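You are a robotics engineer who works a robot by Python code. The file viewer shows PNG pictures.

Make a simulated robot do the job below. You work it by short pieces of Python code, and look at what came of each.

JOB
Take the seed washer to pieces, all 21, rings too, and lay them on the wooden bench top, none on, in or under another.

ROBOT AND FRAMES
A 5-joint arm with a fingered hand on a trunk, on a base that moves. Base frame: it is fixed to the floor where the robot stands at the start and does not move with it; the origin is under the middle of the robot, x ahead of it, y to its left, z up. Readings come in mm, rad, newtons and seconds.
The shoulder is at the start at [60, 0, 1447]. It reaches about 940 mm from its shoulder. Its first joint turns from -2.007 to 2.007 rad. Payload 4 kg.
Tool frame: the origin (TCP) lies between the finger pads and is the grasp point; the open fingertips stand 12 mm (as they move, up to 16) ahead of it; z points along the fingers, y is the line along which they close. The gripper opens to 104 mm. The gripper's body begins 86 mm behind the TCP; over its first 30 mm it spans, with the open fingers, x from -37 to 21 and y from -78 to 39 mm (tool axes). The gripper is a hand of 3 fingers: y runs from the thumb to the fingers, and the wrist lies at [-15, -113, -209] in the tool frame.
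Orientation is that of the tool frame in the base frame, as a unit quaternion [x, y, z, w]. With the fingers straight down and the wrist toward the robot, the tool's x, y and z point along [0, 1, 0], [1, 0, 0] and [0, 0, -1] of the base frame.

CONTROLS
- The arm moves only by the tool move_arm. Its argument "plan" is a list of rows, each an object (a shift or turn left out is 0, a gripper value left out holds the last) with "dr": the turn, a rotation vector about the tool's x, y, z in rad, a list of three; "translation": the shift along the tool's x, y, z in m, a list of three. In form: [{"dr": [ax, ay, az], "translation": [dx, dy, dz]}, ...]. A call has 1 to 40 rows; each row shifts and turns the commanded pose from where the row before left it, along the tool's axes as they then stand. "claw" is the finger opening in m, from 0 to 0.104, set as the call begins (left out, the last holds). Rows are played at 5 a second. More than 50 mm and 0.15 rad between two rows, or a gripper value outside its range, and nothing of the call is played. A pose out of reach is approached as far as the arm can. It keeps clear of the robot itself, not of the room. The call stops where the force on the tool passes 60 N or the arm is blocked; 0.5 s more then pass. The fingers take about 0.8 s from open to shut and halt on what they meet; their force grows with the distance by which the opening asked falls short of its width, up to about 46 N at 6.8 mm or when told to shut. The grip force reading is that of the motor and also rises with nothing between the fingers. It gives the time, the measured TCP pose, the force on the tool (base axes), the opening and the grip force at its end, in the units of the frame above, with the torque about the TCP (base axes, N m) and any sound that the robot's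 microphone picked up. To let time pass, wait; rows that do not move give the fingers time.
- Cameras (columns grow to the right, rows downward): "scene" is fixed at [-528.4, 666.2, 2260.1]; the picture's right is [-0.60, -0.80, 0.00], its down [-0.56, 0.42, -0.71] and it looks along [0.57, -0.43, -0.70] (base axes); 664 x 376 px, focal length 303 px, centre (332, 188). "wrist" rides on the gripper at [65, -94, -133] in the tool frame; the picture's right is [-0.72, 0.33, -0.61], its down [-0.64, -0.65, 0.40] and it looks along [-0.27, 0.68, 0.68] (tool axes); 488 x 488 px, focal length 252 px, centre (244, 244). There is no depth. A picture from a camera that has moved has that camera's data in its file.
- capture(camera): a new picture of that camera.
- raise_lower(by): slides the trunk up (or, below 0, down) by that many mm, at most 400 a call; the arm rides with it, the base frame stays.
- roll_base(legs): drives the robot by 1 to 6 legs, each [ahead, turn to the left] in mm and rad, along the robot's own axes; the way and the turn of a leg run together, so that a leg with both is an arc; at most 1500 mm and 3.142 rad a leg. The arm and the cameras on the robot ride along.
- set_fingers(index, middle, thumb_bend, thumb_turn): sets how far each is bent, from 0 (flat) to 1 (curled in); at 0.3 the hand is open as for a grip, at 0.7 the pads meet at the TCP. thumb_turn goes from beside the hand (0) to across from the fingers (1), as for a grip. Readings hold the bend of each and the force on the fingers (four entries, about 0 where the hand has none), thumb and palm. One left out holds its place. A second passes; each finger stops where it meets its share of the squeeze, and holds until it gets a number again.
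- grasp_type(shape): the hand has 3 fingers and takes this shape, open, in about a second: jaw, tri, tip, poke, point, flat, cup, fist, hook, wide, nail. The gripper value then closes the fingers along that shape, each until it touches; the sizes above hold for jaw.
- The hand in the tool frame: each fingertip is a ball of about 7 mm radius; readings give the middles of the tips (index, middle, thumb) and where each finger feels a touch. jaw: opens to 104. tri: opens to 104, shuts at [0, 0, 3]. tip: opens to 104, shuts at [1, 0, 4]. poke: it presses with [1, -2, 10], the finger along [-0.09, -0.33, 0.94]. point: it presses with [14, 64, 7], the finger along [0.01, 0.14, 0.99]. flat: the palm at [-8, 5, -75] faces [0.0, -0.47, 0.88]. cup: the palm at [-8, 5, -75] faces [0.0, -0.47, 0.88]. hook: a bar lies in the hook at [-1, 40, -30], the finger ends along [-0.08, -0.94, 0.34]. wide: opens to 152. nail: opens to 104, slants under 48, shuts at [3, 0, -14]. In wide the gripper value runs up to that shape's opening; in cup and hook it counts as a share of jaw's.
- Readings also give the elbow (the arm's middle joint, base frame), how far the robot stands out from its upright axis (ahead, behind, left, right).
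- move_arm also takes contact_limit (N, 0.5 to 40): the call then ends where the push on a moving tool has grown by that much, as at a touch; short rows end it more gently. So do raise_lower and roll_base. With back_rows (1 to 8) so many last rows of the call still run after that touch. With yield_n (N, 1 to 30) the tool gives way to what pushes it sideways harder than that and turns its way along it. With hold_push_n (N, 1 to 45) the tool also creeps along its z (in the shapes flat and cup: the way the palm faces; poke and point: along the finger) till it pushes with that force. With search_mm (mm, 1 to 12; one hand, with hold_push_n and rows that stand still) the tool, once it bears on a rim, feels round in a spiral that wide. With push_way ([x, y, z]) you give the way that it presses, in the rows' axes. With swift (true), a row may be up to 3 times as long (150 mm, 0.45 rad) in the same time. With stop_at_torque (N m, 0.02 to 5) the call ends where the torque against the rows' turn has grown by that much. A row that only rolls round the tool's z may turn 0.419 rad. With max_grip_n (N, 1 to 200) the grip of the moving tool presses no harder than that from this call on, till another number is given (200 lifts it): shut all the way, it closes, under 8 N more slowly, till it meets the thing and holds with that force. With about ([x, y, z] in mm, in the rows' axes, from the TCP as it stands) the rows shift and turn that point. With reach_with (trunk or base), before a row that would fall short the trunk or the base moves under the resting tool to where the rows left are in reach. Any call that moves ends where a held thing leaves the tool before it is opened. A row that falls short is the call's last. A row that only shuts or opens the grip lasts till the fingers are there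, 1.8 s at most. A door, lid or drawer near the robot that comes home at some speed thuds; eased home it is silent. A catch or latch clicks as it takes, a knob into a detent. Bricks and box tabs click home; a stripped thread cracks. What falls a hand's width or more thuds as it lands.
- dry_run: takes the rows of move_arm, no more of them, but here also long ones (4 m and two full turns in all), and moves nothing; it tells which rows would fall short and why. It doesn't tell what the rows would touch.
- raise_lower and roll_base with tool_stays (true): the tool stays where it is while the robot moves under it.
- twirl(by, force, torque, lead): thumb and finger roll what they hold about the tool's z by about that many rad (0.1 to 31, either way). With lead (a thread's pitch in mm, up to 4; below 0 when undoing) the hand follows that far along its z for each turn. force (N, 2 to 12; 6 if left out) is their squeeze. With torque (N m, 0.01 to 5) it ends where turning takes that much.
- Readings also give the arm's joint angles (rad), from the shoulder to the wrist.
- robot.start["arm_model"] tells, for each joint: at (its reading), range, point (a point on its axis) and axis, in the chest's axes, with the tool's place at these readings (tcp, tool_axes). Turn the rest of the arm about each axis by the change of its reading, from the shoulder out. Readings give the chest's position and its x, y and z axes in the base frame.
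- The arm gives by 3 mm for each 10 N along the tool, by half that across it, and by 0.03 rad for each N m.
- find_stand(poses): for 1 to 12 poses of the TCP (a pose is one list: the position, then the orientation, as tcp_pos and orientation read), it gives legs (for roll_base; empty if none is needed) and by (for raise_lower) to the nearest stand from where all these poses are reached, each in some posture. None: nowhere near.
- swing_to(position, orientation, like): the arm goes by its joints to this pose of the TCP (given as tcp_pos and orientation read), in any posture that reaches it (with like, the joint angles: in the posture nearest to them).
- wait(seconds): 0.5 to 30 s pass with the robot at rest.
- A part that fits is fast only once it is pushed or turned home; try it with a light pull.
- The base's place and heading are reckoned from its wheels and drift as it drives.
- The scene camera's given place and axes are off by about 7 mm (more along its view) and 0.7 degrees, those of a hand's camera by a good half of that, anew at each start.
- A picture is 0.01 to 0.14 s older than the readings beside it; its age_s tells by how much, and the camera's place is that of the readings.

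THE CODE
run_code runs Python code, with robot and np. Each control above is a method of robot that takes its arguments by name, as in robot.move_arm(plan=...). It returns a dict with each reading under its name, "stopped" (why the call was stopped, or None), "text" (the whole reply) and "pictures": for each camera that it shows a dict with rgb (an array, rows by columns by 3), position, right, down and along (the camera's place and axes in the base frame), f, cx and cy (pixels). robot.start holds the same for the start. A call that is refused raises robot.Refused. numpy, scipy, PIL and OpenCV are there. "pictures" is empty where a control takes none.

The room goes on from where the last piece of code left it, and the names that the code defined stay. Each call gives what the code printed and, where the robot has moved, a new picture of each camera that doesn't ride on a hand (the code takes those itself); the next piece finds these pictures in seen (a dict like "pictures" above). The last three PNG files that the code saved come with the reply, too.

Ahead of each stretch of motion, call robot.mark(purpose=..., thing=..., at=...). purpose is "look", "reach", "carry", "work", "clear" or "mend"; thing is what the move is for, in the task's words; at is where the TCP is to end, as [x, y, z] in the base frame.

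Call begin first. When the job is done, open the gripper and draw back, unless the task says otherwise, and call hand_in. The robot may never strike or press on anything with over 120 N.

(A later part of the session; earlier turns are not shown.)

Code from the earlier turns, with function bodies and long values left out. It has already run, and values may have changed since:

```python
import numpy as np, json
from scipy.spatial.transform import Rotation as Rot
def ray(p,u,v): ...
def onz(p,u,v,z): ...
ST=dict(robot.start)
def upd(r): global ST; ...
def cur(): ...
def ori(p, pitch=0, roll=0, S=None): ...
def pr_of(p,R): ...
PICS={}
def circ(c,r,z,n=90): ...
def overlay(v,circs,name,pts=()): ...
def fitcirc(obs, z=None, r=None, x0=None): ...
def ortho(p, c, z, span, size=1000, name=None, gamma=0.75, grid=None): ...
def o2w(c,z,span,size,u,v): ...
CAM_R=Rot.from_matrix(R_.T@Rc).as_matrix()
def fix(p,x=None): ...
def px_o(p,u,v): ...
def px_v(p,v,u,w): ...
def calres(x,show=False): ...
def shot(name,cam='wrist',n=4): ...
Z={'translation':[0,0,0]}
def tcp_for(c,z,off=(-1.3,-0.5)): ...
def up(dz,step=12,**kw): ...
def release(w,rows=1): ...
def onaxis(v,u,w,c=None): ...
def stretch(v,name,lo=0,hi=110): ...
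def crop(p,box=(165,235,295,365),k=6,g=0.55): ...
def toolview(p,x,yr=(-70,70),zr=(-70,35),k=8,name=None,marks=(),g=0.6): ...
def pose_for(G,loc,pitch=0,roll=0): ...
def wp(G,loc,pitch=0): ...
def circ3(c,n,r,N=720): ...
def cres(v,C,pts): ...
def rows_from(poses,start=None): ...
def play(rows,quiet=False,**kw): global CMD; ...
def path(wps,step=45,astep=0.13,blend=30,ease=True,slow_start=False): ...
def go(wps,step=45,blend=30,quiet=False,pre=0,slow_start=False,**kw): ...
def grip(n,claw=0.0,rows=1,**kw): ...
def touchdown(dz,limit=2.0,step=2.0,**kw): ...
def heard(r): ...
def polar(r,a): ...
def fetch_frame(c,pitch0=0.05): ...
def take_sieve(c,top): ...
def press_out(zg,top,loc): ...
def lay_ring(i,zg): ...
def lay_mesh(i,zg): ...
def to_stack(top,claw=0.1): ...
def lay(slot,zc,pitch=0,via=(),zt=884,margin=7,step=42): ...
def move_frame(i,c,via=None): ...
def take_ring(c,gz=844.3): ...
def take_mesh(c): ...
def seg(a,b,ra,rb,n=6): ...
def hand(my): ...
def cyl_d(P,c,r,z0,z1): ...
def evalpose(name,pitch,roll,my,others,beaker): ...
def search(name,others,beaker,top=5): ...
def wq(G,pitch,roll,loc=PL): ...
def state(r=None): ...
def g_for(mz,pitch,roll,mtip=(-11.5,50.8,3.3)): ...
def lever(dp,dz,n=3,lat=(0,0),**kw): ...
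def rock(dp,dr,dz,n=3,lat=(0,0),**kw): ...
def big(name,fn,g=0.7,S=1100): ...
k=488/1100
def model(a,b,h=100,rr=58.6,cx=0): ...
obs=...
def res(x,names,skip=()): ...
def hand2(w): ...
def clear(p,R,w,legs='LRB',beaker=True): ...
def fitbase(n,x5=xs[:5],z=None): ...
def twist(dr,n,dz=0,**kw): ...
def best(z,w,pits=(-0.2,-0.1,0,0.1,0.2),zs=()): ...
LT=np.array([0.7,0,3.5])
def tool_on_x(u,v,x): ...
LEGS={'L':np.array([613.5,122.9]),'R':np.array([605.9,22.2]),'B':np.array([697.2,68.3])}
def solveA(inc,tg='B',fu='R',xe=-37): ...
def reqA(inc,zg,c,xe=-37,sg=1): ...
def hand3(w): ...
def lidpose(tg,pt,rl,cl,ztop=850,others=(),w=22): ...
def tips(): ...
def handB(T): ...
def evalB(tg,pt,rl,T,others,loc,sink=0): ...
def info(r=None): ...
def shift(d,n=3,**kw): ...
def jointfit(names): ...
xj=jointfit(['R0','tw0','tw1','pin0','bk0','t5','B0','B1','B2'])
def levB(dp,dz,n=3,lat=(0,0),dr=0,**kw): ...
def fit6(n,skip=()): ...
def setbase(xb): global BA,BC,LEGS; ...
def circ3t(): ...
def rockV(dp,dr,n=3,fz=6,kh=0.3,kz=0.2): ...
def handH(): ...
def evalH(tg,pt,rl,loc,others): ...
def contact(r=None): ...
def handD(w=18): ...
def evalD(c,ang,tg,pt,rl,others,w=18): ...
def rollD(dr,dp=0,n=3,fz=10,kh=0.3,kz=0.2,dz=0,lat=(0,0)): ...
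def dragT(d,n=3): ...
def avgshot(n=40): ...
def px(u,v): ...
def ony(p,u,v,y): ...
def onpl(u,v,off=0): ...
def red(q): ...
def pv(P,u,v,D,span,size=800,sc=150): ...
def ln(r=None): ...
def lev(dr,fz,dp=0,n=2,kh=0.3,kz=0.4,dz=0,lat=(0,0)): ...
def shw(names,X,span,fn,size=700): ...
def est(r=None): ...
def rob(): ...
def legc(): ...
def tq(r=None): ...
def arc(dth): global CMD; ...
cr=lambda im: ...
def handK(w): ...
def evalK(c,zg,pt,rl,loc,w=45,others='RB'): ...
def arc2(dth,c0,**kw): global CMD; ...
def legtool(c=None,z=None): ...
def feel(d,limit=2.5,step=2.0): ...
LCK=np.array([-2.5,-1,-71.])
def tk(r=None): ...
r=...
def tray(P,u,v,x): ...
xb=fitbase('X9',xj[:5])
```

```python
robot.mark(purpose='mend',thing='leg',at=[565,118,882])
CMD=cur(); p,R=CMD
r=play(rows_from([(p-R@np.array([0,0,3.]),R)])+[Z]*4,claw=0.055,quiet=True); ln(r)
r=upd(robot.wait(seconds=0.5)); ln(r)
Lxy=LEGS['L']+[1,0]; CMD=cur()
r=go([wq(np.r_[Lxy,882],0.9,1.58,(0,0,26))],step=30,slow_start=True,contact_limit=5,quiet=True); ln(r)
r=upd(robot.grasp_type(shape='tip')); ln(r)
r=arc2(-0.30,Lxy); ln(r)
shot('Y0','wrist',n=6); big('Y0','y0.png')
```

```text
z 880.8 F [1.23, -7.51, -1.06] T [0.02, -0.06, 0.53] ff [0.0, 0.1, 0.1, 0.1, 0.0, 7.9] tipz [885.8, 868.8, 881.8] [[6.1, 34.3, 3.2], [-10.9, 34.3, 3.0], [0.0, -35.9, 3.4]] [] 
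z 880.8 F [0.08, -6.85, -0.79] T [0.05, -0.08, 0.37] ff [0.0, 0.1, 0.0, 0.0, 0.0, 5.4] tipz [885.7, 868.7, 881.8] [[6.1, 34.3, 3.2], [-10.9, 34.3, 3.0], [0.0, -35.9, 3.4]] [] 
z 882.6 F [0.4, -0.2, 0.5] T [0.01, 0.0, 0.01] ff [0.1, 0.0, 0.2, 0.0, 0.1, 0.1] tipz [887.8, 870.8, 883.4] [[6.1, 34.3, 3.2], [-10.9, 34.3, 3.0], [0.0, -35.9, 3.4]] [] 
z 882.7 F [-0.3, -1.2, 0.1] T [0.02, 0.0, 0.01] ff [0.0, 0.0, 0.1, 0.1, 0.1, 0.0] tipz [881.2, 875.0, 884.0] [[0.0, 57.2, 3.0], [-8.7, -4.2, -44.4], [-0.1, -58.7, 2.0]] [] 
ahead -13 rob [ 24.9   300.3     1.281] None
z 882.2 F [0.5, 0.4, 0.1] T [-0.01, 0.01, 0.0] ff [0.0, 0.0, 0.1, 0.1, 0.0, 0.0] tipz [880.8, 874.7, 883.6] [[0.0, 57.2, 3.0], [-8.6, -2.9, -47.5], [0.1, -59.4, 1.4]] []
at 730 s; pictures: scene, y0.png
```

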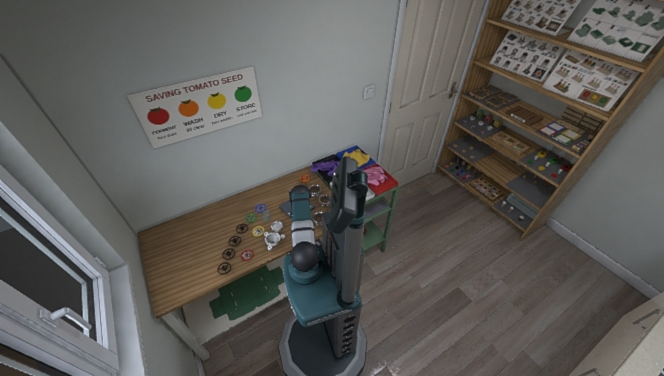

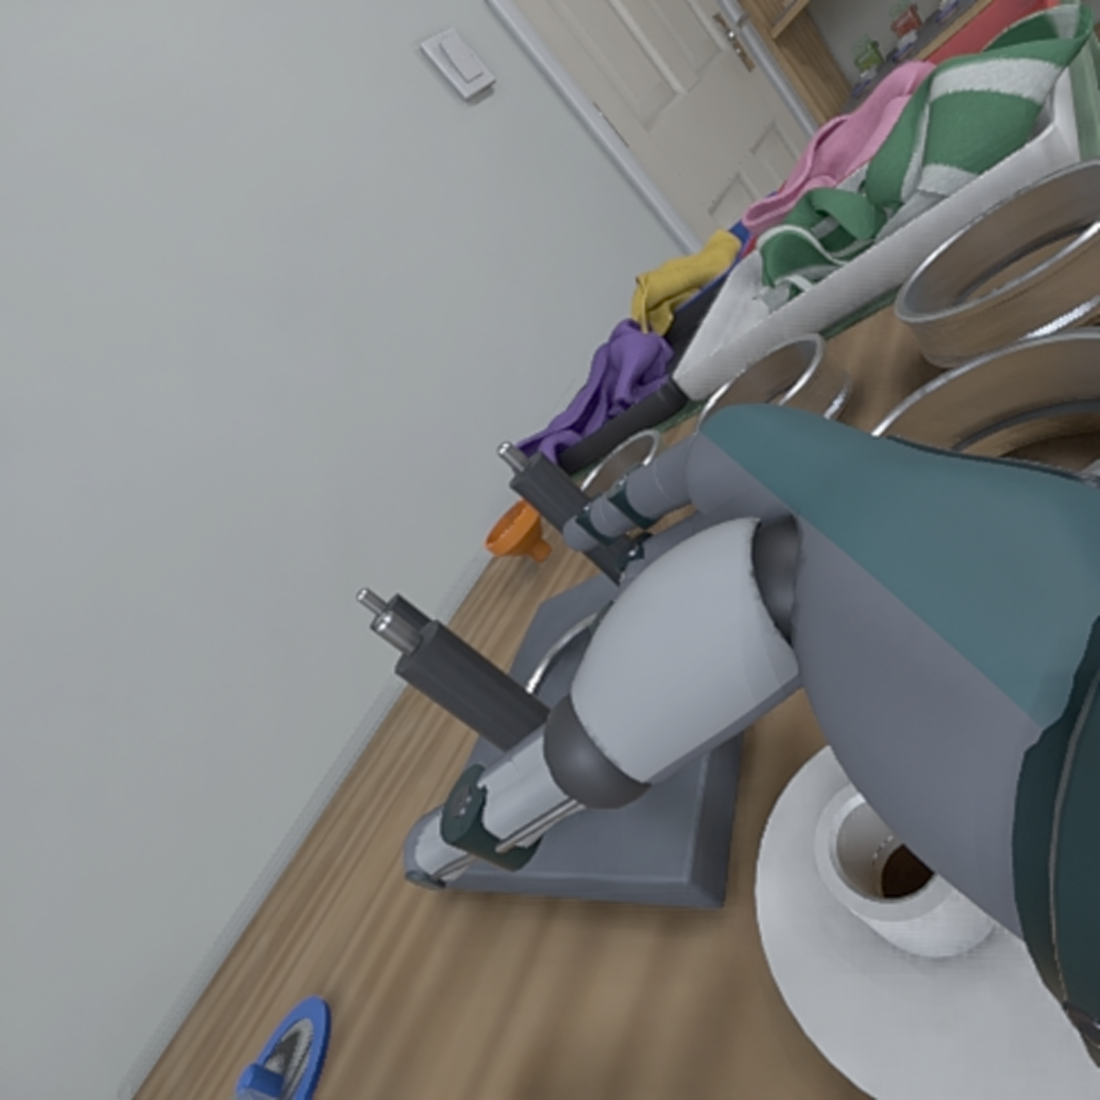

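```python
obs['Y0']=dict(pL=(378,623),pB=(361,594),pR=(503,448),FL=(691,880)); xb=fitbase('Y0',xj[:5]); setbase(xb); lt=legtool(); print(lt)
robot.mark(purpose='reach',thing='leg',at=[592,126,882])
p,R=cur(); CMD=(p,R); w=R@(lt-np.array([-2.5,0,6])); w[2]=0
r=go([np.r_[p+w,0.9,1.58]],step=12,claw=0.04,quiet=True); ln(r); print(legtool())
lt=legtool(); r=feel(lt-np.array([-2.5,0,-14]),limit=2,step=2)
```

```text
[617.307  88.077 820.038   0.128] [ 4.  -1.5 -2.   0.6 -1.4 -1.  -1.3  1.5]
FL [529.821 159.297 820.038]
FR [550.764  -3.016 820.038]
BL [683.85  179.171 820.038]
BR [704.793  16.858 820.038]
pL [582.397 133.229 918.117]
pR [595.001  35.543 918.117]
pB [673.3    95.302 918.117]
{'L': array([582.397, 133.229]), 'R': array([595.001,  35.543]), 'B': array([673.3  ,  95.302])} [616.899  88.025] 0.12831947289485143
[-2.5   -8.677 27.652]
z 882.9 F [-0.3, 0.5, -0.3] T [0.0, 0.01, -0.02] ff [0.0, 0.0, 0.0, 0.1, 0.1, 0.0] tipz [883.6, 875.0, 884.0] [[1.3, 24.4, 4.6], [-8.8, -3.2, -48.1], [0.6, -25.5, 3.5]] [] 
[-2.5    0.647  7.355]
z 881.6 F [0.5, -0.2, 0.4] T [-0.01, 0.03, 0.02] ff [0.0, 0.0, 0.1, 0.1, 0.1, 0.1] tipz [881.1, 872.8, 881.9] [[0.1, 27.6, 4.6], [-9.5, -2.2, -46.3], [-0.2, -28.1, 3.5]] [] 
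None F tool [0.4 0.3 0.4] leg [ -2.5   0.5 -14.1]
at 734 s; pictures: scene
```

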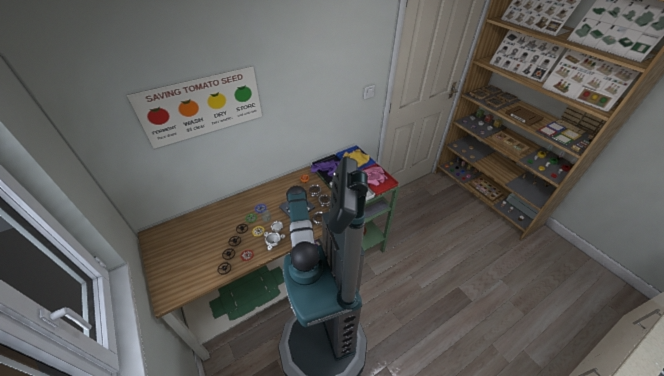

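```python
shot('Y1','wrist',n=8); big('Y1','y1.png')
```

```text
at 734 s; pictures: y1.png
```

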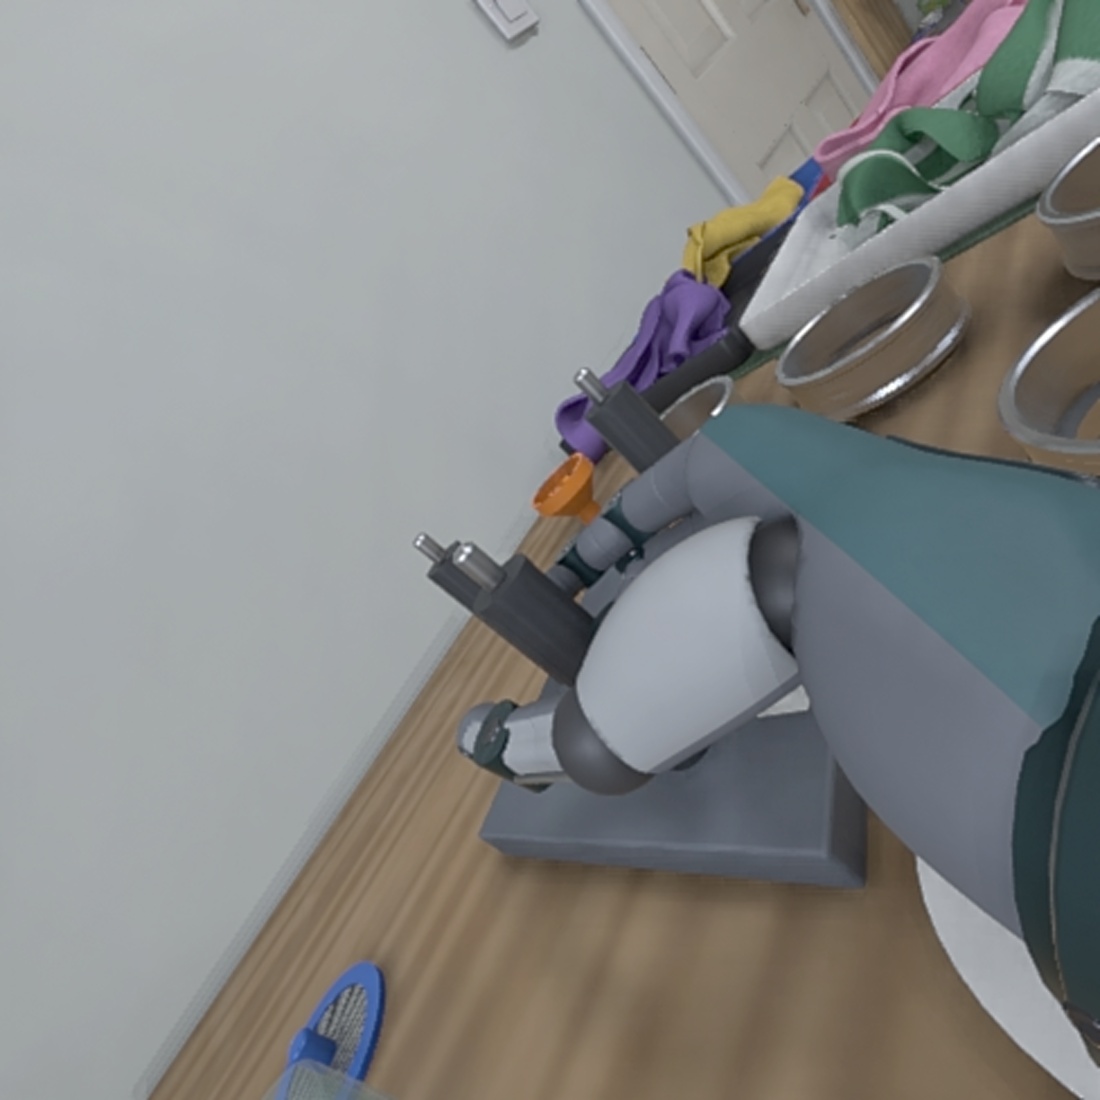

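```python
obs['Y1']=dict(pL=(462,555),pB=(420,540),pR=(582,375),BL=(478,836),FL=(830,852)); xb=fitbase('Y1',xj[:5]); setbase(xb); lt=legtool(); print(lt)
p,R=cur(); CMD=(p,R); w=R@(lt-np.array([-2.5,0,-5])); w[2]=0
r=go([np.r_[p+w,0.9,1.58]],step=8,quiet=True); print(legtool())
r=upd(robot.set_fingers(middle=0.84)); ln(r); print(r['bend'],r.get('touch'))
```

```text
[618.758  87.766 819.842   0.126] [ 2.2 -2.1 -1.2  0.1 -1.3  0.2  1.2  0.3 -1.1  1.4]
FL [531.471 159.229 819.842]
FR [551.962  -3.142 819.842]
BL [685.554 178.674 819.842]
BR [706.045  16.303 819.842]
pL [583.974 133.015 917.921]
pR [596.306  35.294 917.921]
pB [674.771  94.835 917.921]
{'L': array([583.974, 133.015]), 'R': array([596.306,  35.294]), 'B': array([674.771,  94.835])} [618.351  87.714] 0.12553601675108206
[ -2.5     1.017 -12.642]
[-2.5   -0.065 -5.263]
z 879.9 F [-1.17, -0.31, -0.12] T [0.0, 0.04, -0.05] ff [0.1, 5.5, 0.0, 0.1, 0.0, 0.1] tipz [879.2, 870.5, 880.4] [[0.1, 27.6, 4.6], [-10.1, -13.6, -24.6], [-0.2, -28.1, 3.5]] [] 
[0.54, 0.84, 0.54, 1.0] [None, [-10.5, 3.4, -11.7], None]
at 737 s; pictures: scene
```

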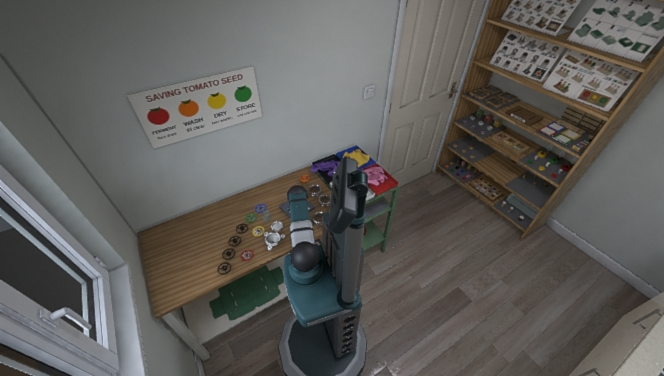

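```python
robot.mark(purpose='work',thing='leg, unscrewed',at=[589,134,880])
r=upd(robot.set_fingers(index=0.76,thumb_bend=0.76)); ln(r); print(r['bend'],r.get('touch'))
r=upd(robot.wait(seconds=1.0)); ln(r); print(r['bend'],r.get('touch'),r['contact_force'])
```

```text
z 879.0 F [-4.9, 1.91, 0.45] T [0.32, 0.09, 0.0] ff [25.6, 0.0, 0.1, 0.0, 31.4, 0.0] tipz [888.3, 868.1, 883.5] [[10.0, 18.1, 3.9], [-12.0, -18.1, -26.3], [4.2, -9.1, 2.8]] [] 
[0.61, 0.85, 0.7, 1.0] [[10.2, 14.6, 3.2], None, [3.8, -5.1, 3.4]]
z 880.3 F [-2.86, 5.73, -0.06] T [0.29, 0.11, -0.02] ff [26.4, 2.5, 0.0, 0.0, 31.3, 0.0] tipz [889.1, 871.4, 884.8] [[9.6, 18.9, 4.2], [-9.9, -12.7, -25.6], [4.3, -7.9, 2.8]] [] 
[0.6, 0.84, 0.7, 1.0] [[10.3, 15.3, 3.0], [-10.0, 4.6, -12.3], [4.0, -4.1, 2.0]] [-2.1, 5.7, 0.0]
at 739 s; pictures: scene
```

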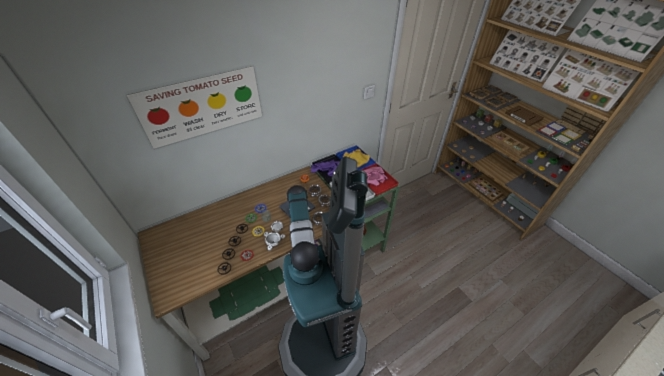

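```python
p,R=cur(); CMD=(p,R)
r=play([Z]*2,claw=0.03,max_grip_n=200,quiet=True); ln(r)
p,R=cur(); CMD=(p,R); w=R@np.array([0,4.0,1.0]); w[2]=0
r=play(rows_from([(p+w,ori(p+w,0.9,1.58))])+[Z],quiet=True)
r=play([Z]*3,claw=0.0,quiet=True); r=upd(robot.wait(seconds=1.2)); ln(r); print(r['bend'],r.get('touch'),r['contact_force'])
```

```text
z 881.1 F [-1.83, 1.74, -2.12] T [0.02, 0.01, -0.01] ff [0.1, 0.0, 0.0, 0.0, 0.1, 0.0] tipz [881.3, 872.8, 881.4] [[0.9, 22.9, 4.3], [-9.1, -5.5, -46.0], [-0.3, -23.3, 3.3]] [] 
z 881.3 F [3.07, 4.53, 0.3] T [0.02, -0.01, -0.08] ff [17.4, 2.5, 0.0, 0.0, 40.1, 0.1] tipz [883.3, 873.4, 881.9] [[2.1, 3.4, 0.5], [-8.7, -1.9, -59.2], [0.5, -4.4, -1.0]] [] 
[0.72, 1.0, 0.66, 1.0] [[2.6, 12.2, -15.7], [-9.3, 5.4, -29.8], [1.6, -5.8, -11.5]] [2.3, 4.6, -0.2]
at 745 s; pictures: scene
```

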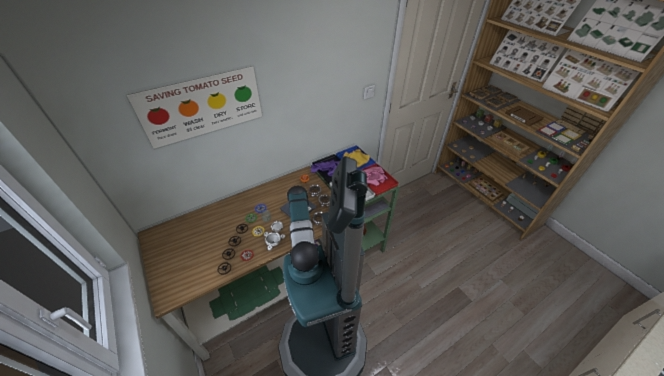

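```python
r=upd(robot.set_fingers(middle=0.86)); ln(r); print(r['bend'],r.get('touch'),r['contact_force'])
r=upd(robot.wait(seconds=0.8)); ln(r); print(r['bend'],r.get('touch'),r['contact_force'])
```

```text
z 880.2 F [1.02, 6.43, 0.2] T [0.0, 0.49, -0.28] ff [45.0, 37.2, 0.1, 0.1, 43.8, 0.0] tipz [882.1, 873.8, 881.5] [[2.0, 4.0, 0.0], [-8.0, -5.1, -54.6], [1.2, -5.1, -1.1]] [] 
[0.72, 0.96, 0.66, 1.0] [[1.7, 8.7, -8.4], [-10.2, 5.3, -28.8], [0.9, -7.1, -11.9]] [0.7, 9.2, -0.8]
z 880.2 F [-0.28, 8.46, -0.11] T [0.01, 0.5, -0.27] ff [45.0, 37.8, 0.0, 0.0, 43.7, 0.0] tipz [882.1, 873.9, 881.6] [[2.0, 4.0, 0.0], [-8.0, -5.1, -54.6], [1.2, -5.1, -1.1]] [] 
[0.72, 0.96, 0.66, 1.0] [[2.4, 8.3, -8.7], [-10.1, 5.3, -28.7], [0.7, -6.1, -12.2]] [0.2, 9.6, 0.6]
at 746 s; pictures: scene
```

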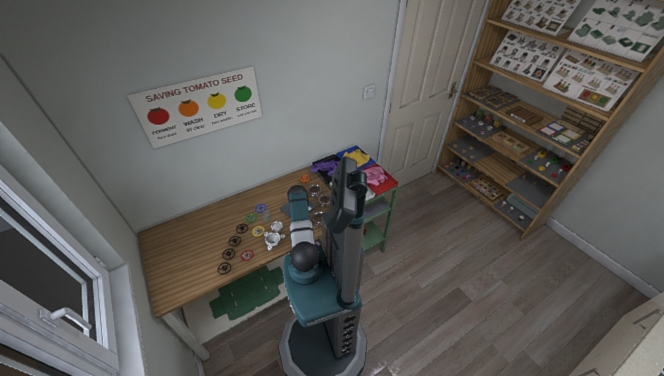

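```python
LCK=np.array([-2.5,1.5,-18.])
p,R=cur(); CMD=(p,R); q=p+[0,2,0]
r=play(rows_from([(q,ori(q,*pr_of(p,R)))]),quiet=True); tk(r)
PICS['Y2']=avgshot(12)
for i in range(2):
    p,R=cur(); r=arc2(0.14,(p+R@LCK)[:2]); tk(r)
    if r['stopped']: break
PICS['Y3']=avgshot(12); big('Y2','y2.png'); big('Y3','y3.png')
```

```text
yaw 0.185 leg [571.4 123.9 878.2] F [ 0.   3.9 -0.5] Tleg [-0.02  0.53 -0.17] ff [46.2, 39.8, 0.0, 0.1, 43.4, 0.0] [0.72, 0.96, 0.67, 1.0] [[1.4, 9.6, -8.9], [-10.1, 4.7, -27.5], [1.3, -6.4, -11.3]] [] 
ahead -13 rob [  4.1   226.3     1.425] None
yaw 0.327 leg [573.5 125.2 878. ] F [-2.7 -3.1 -0.6] Tleg [-0.15  0.43 -0.06] ff [44.2, 43.6, 0.1, 0.1, 42.9, 0.1] [0.72, 0.96, 0.67, 1.0] [[2.8, 13.7, -14.1], [-9.8, 4.6, -28.5], [0.6, -5.6, -12.6]] [] 
ahead -17 rob [  0.7  141.3    1.57] None
yaw 0.469 leg [573.2 124.5 878.6] F [-5.7  0.9  0.9] Tleg [-0.24  0.41 -0.05] ff [44.6, 42.0, 0.0, 0.1, 43.0, 0.0] [0.72, 0.96, 0.67, 1.0] [[3.2, 14.2, -13.9], [-10.0, 5.7, -27.1], [2.0, -6.3, -11.9]] []
at 750 s; pictures: scene, y2.png, y3.png
```

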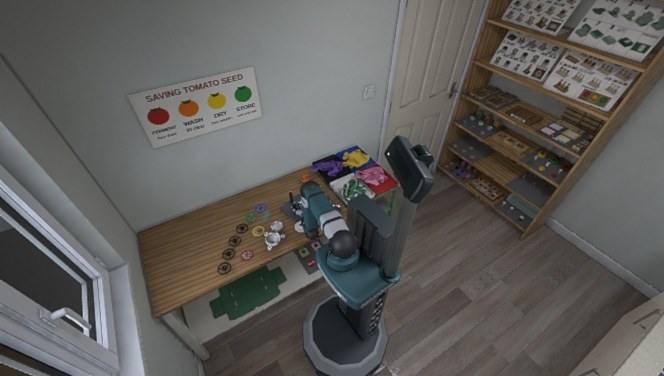

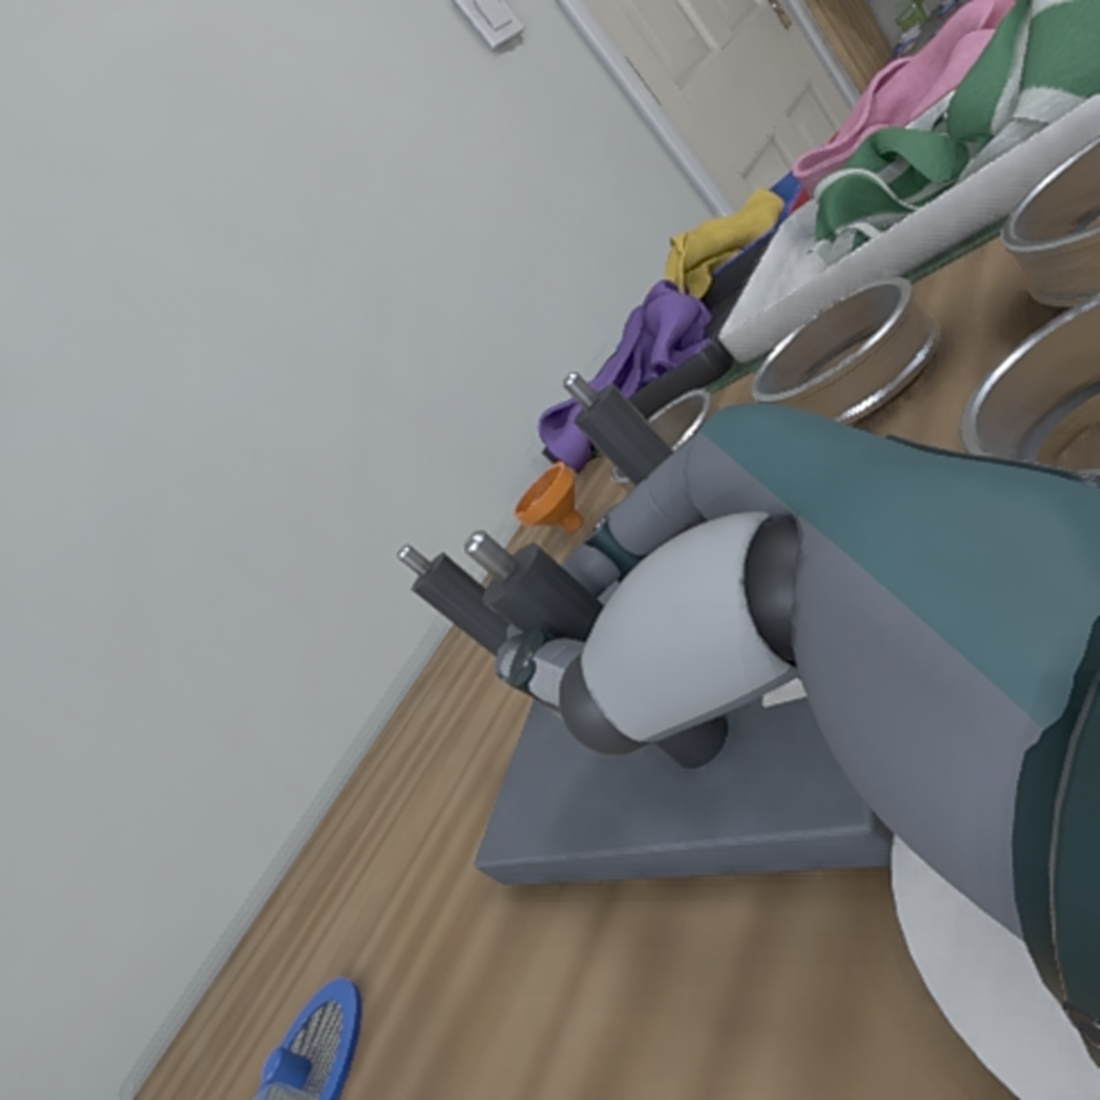

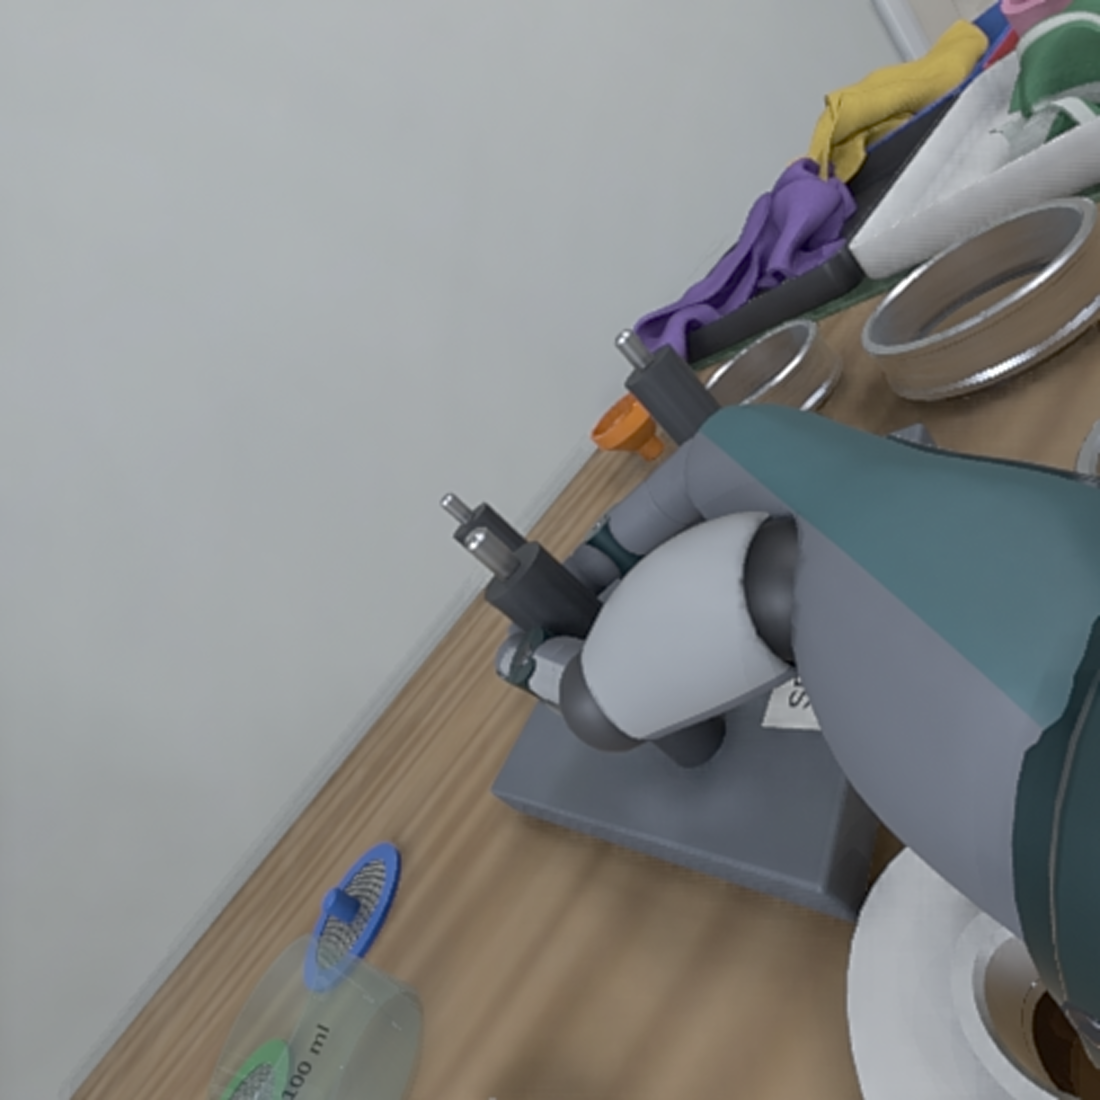

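```python
p,R=cur(); r=arc2(0.2,(p+R@LCK)[:2]); tk(r)
p,R=cur(); CMD=(p,R)
r=play(rows_from([(p+[0,0,1.5*i],R) for i in range(1,4)]),quiet=True,contact_limit=5); tk(r)
PICS['Y4']=avgshot(12); big('Y4','y4.png')
```

```text
ahead -16 rob [ 9.8   28.6    1.765] None
yaw 0.671 leg [574.3 123.2 878.7] F [-6.8 -0.8  0.4] Tleg [-0.25  0.33 -0.06] ff [45.4, 42.0, 0.1, 0.0, 42.0, 0.0] [0.72, 0.95, 0.67, 1.0] [[3.6, 14.3, -14.6], [-9.5, 6.2, -28.2], [1.9, -5.5, -12.6]] [] 
{'time_s': 752.0, 'stopped': "stopped in row 3: the force on the tool changed by as much as was asked; the commanded pose now lies on the row's line, as far along as the tool got", 'tcp_pos': [587.5, 135.5, 879.8], 'contact_force': [-1.5, 6.3, -0.4], 'ft_torque': [-0.26, 0.27, -0.07], 'gripper_width': 0.0, 'grip_force': 63.0, 'finger forces': [46.7, 37.4, 0.0, 0.1, 42.3, 0.1]}
   err [-0.1 -0.1 -4.9] tips [[2.4, 4.7, 0.6], [-7.1, -3.0, -51.8], [2.2, -3.7, -0.2]] touch [[3.0, 14.3, -14.1], [-9.0, 6.3, -28.8], [2.4, -5.9, -13.1]] 
yaw 0.669 leg [574.2 123.1 878.6] F [-1.5  6.3 -0.4] Tleg [-0.27  0.27  0.03] ff [46.7, 37.4, 0.0, 0.1, 42.3, 0.1] [0.72, 0.95, 0.67, 1.0] [[3.0, 14.3, -14.1], [-9.0, 6.3, -28.8], [2.4, -5.9, -13.1]] [] stopped in row 3: the force on the tool changed by as much as was asked; the commanded pose now lies on the row's line, as far along as the tool got
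at 752 s; pictures: scene, y4.png
```

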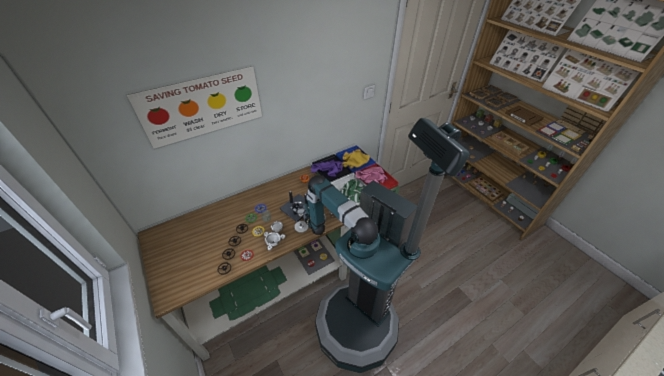

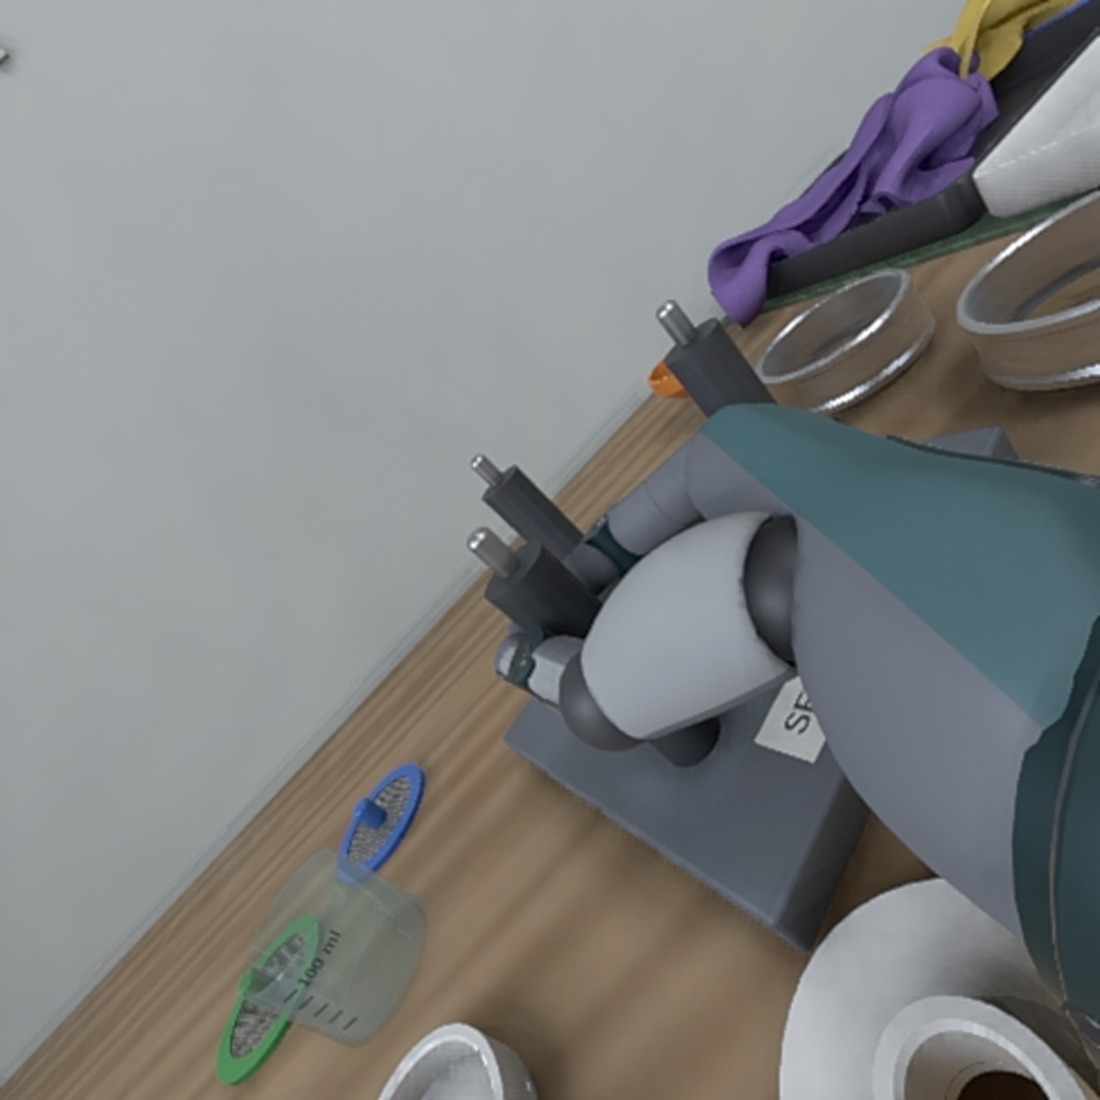

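```python
p,R=cur(); CMD=(p,R); Lxy=(p+R@LCK)[:2]
robot.mark(purpose='reach',thing='leg',at=[Lxy[0],Lxy[1],940])
r=play([Z]*3,claw=0.04,quiet=True); ln(r)
CMD=cur(); p=CMD[0]
r=go([[p[0],p[1],942,0.86,1.52],[Lxy[0]+3,Lxy[1]+2,956,0.35,0.65],wq([Lxy[0],Lxy[1],936],0,0,LT)],blend=25,slow_start=True)
shot('Y5','wrist',n=8); big('Y5','y5.png')
```

```text
z 879.6 F [-3.85, -1.2, 0.41] T [-0.04, 0.05, -0.09] ff [0.0, 7.4, 0.0, 0.0, 0.0, 0.1] tipz [878.5, 874.3, 880.0] [[-0.2, 27.7, 4.6], [-8.1, -4.4, -46.0], [0.0, -27.8, 3.3]] [] 
{'time_s': 757.9, 'stopped': None, 'tcp_pos': [577.9, 124.7, 939.3], 'contact_force': [-0.1, -0.3, 1.4], 'ft_torque': [0.02, -0.01, 0.0], 'gripper_width': 39.6, 'grip_force': 0.1, 'finger forces': [0.0, 0.0, 0.1, 0.1, 0.0, 0.1]}
   err [ 3.72   2.273 -0.2  ] tips [[0.4, 27.5, 4.3], [-9.5, -2.9, -46.9], [0.0, -27.8, 3.3]] touch None
at 758 s; pictures: scene, y5.png
```

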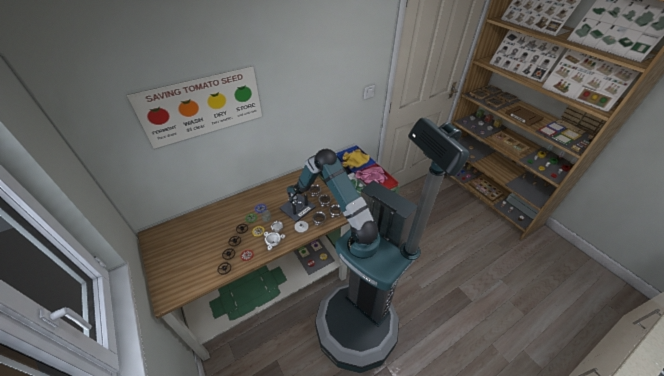

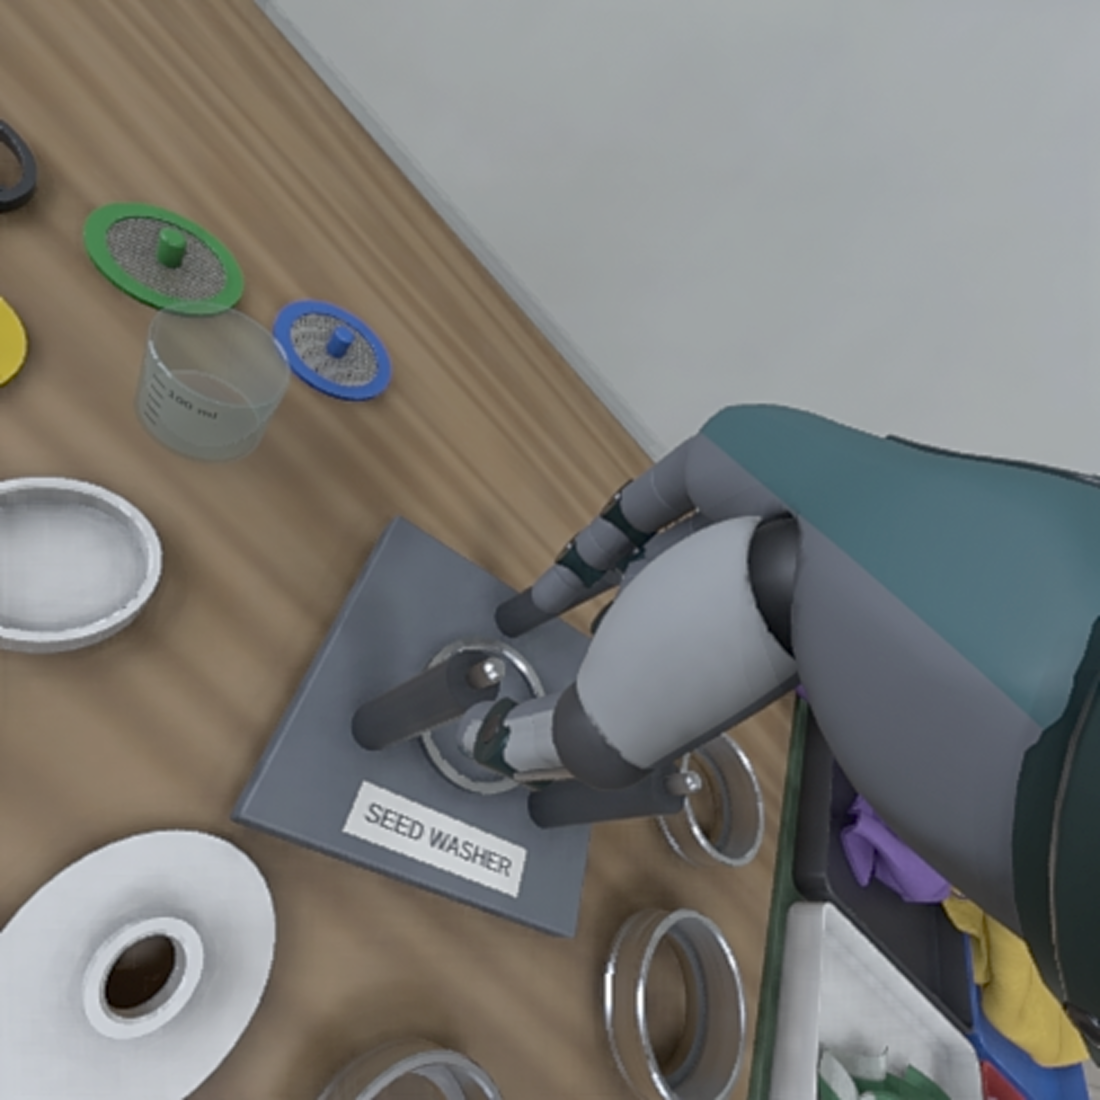

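```python
obs['Y5']=dict(FL=(231,818),FR=(576,936),BL=(399,516),pL=(493,669),pR=(692,781)); xb=fitbase('Y5',xj[:5]); setbase(xb)
Lp=onz(PICS['Y5'],493*k,669*k,918.5); print(Lp, 'lid',onz(PICS['Y5'],143*k,977*k,825))
G=np.r_[Lp[:2]+[-0.5,0],890]
robot.mark(purpose='reach',thing='leg',at=G.tolist())
CMD=cur()
r=go([wq([G[0],G[1],924],0,0,LT),wq(G,0,0,LT)],step=16,blend=6,claw=0.036,max_grip_n=8)
LQ=np.array(LT); info()
shot('Y6','wrist',n=8); big('Y6','y6.png')
```

```text
[611.771  84.533 825.3     0.204] [ 4.3 -0.1 -4.3  1.4 -3.6 -2.4 -0.9 -0.3  2.6  1. ]
FL [519.141 148.919 825.3  ]
FR [552.321 -11.34  825.3  ]
BL [671.22  180.406 825.3  ]
BR [704.401  20.147 825.3  ]
pL [573.54  126.91  923.379]
pR [593.51   30.46  923.379]
pB [667.056  95.979 923.379]
{'L': array([573.54, 126.91]), 'R': array([593.51,  30.46]), 'B': array([667.056,  95.979])} [611.369  84.45 ] 0.2041591945775859
[576.821 124.715 918.5  ] lid [472.194 141.468 825.   ]
{'time_s': 759.3, 'stopped': None, 'tcp_pos': [576.8, 123.8, 892.9], 'contact_force': [0.4, -0.1, 0.2], 'ft_torque': [0.0, 0.01, -0.03], 'gripper_width': 35.8, 'grip_force': 0.1, 'finger forces': [0.1, 0.0, 0.0, 0.0, 0.0, 0.0]}
   err [ 0.453 -0.215 -0.6  ] tips [[-0.4, 24.7, 3.6], [-9.9, -4.0, -46.8], [-0.2, -25.8, 3.0]] touch None 
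pinch [576.8 124.5 889.4] pr [0.001 0.002] F [0.4, -0.1, 0.2] T [0.0, 0.01, -0.03] ff [0.1, 0.0, 0.0, 0.0, 0.0, 0.0] [] 
    tips [[601.5, 124.2, 889.3], [573.1, 113.7, 939.7], [551.0, 122.7, 889.9]] [[-0.4, 24.7, 3.6], [-9.9, -4.0, -46.8], [-0.2, -25.8, 3.0]] [0.56, 0.93, 0.56, 1.0]
at 759 s; pictures: scene, y6.png
```

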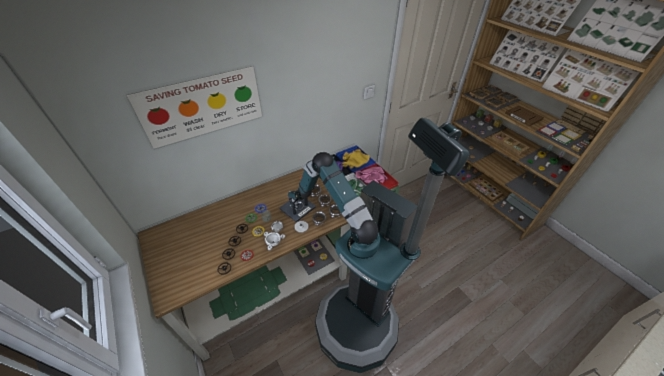

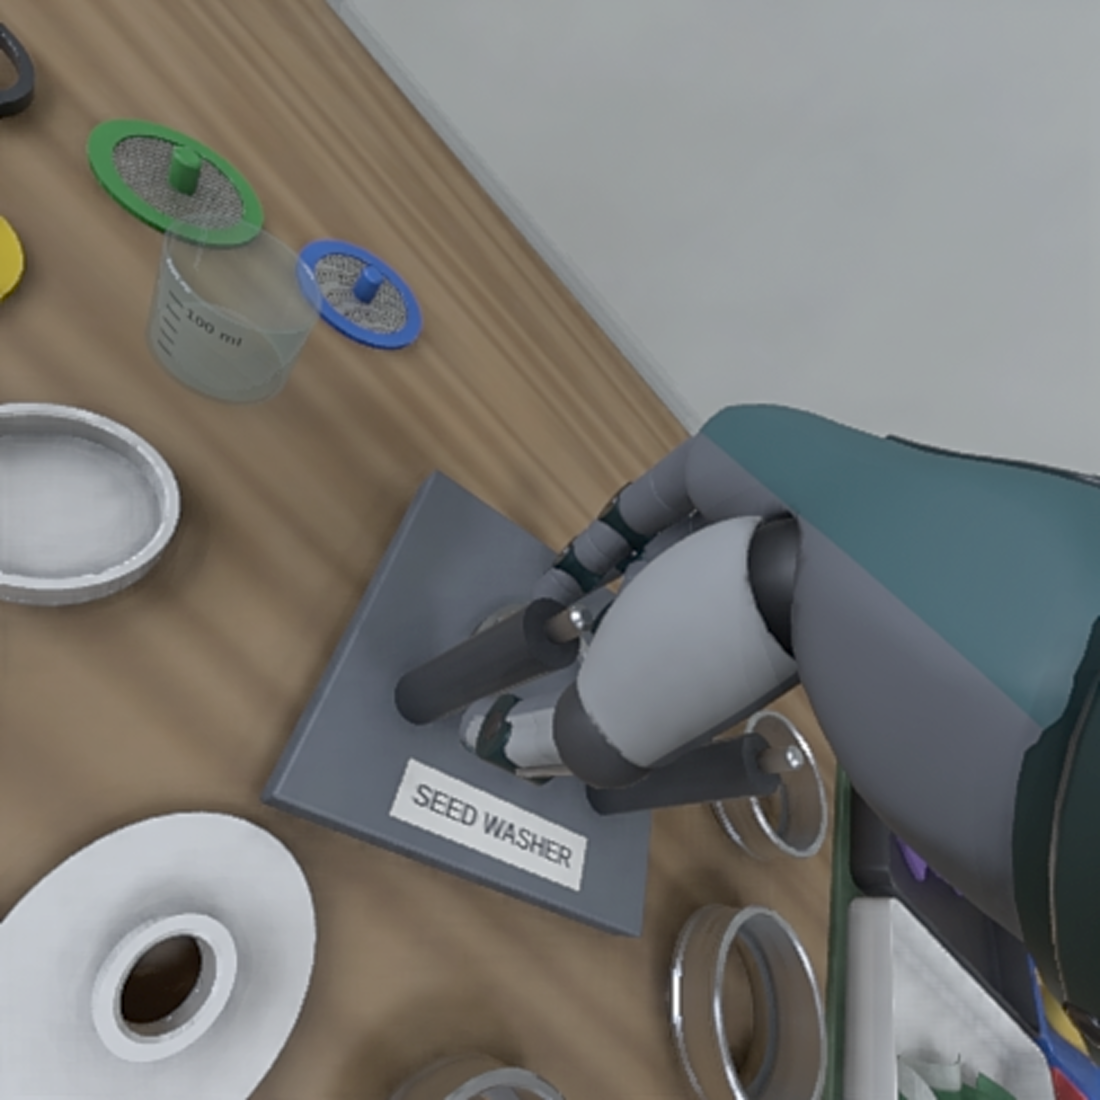

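```python
p,R=cur(); X=onz(PICS['Y6'],579*k,618*k,918.5); print(R.T@(X-p))
robot.mark(purpose='work',thing='leg, unscrewed',at=p.tolist())
PICS['A0']=avgshot(20)
def tw(by=-12,**kw):
    global CMD
    r=upd(robot.twirl(by=by,**kw)); CMD=cur()
    print([l for l in r['text'].split('\n') if l.split(':')[0] not in ('orientation','joint angles','elbow','trunk travel left (down, up)','robot x, y, heading','stands out','chest position','chest axes','shape')]); return r
r=tw(-12,force=10)
PICS['A1']=avgshot(20); shw(['A0','A1'],(577,124.5,865),130,'y7.png',800)
```

```text
[  0.214  -2.254 -25.603]
['time_s: 786.2', 'tcp_pos: [576.7, 123.7, 893.1]', 'contact_force: [0.2, -0.8, -0.8]', 'mean force: [1.16, -0.04, 0.01]', 'ft_torque: [-0.01, 0.01, 0.03]', 'gripper_width: 22.1', 'grip_force: 0.0', 'bend: [0.6, 0.95, 0.65, 1.0]', 'finger forces: [0.0, 0.1, 0.0, 0.0, 0.0, 0.0]', 'fingertips: [[6.9, 19.9, 3.8], [-8.6, -4.1, -51.4], [-7.9, -16.9, 3.5]]', 'fingers rolled: -8.378', 'strokes: 12']
at 786 s; pictures: scene, y7.png
```

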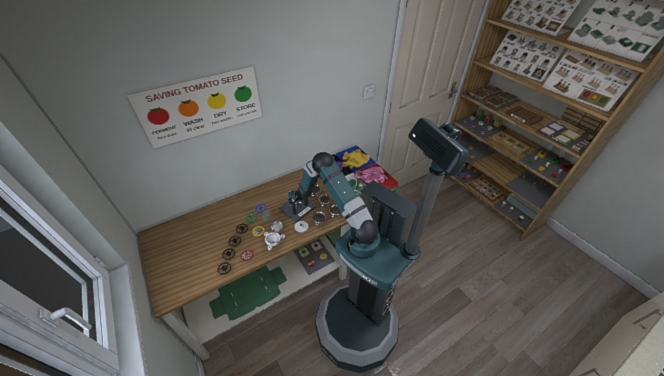

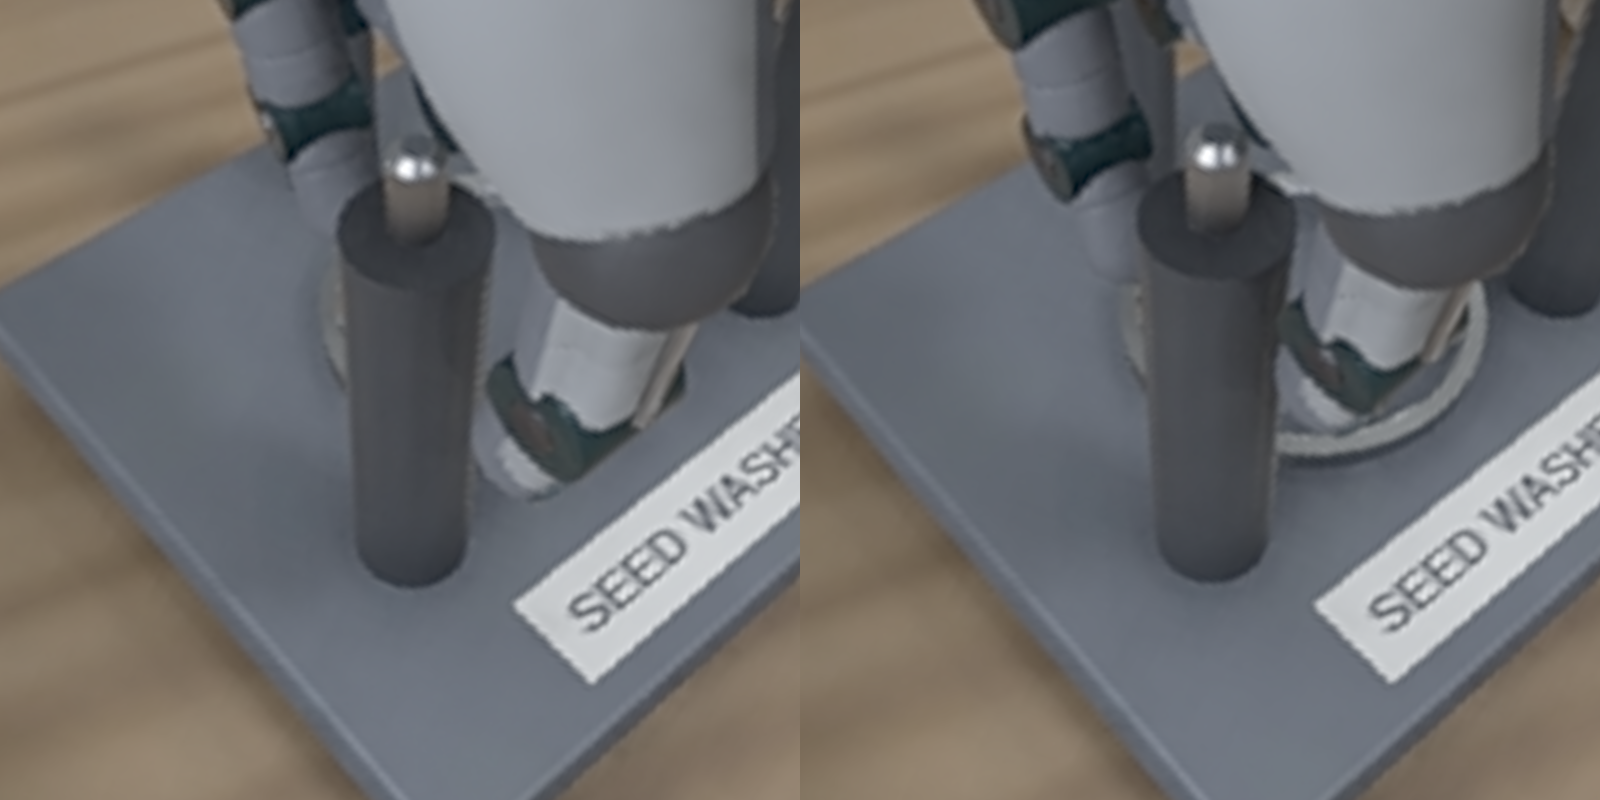

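```python
try:
    r=tw(-21,force=10,lead=-2)
except robot.Refused as e: print('refused',e)
PICS['A2']=avgshot(12); shw(['A1','A2'],(577,124.5,865),130,'y8.png',800)
```

```text
['time_s: 789.0', 'tcp_pos: [576.8, 123.5, 892.9]', 'contact_force: [0.3, -2.1, -0.7]', 'mean force: [0.15, -1.6, 0.04]', 'ft_torque: [-0.04, 0.02, 0.0]', 'gripper_width: 15.9', 'grip_force: 9.6', 'bend: [0.62, 1.0, 0.65, 1.0]', 'finger forces: [9.2, 0.1, 0.1, 0.0, 9.3, 0.1]', 'fingertips: [[0.2, 16.7, 4.0], [-8.9, -2.1, -59.1], [-0.4, -14.5, 3.7]]', 'touch: [[0.6, 12.6, 3.7], -, [0.8, -8.6, 2.1]]', 'fingers rolled: 0.0', 'strokes: 0', 'stopped: the wrist has no room to roll']
at 789 s; pictures: scene, y8.png
```

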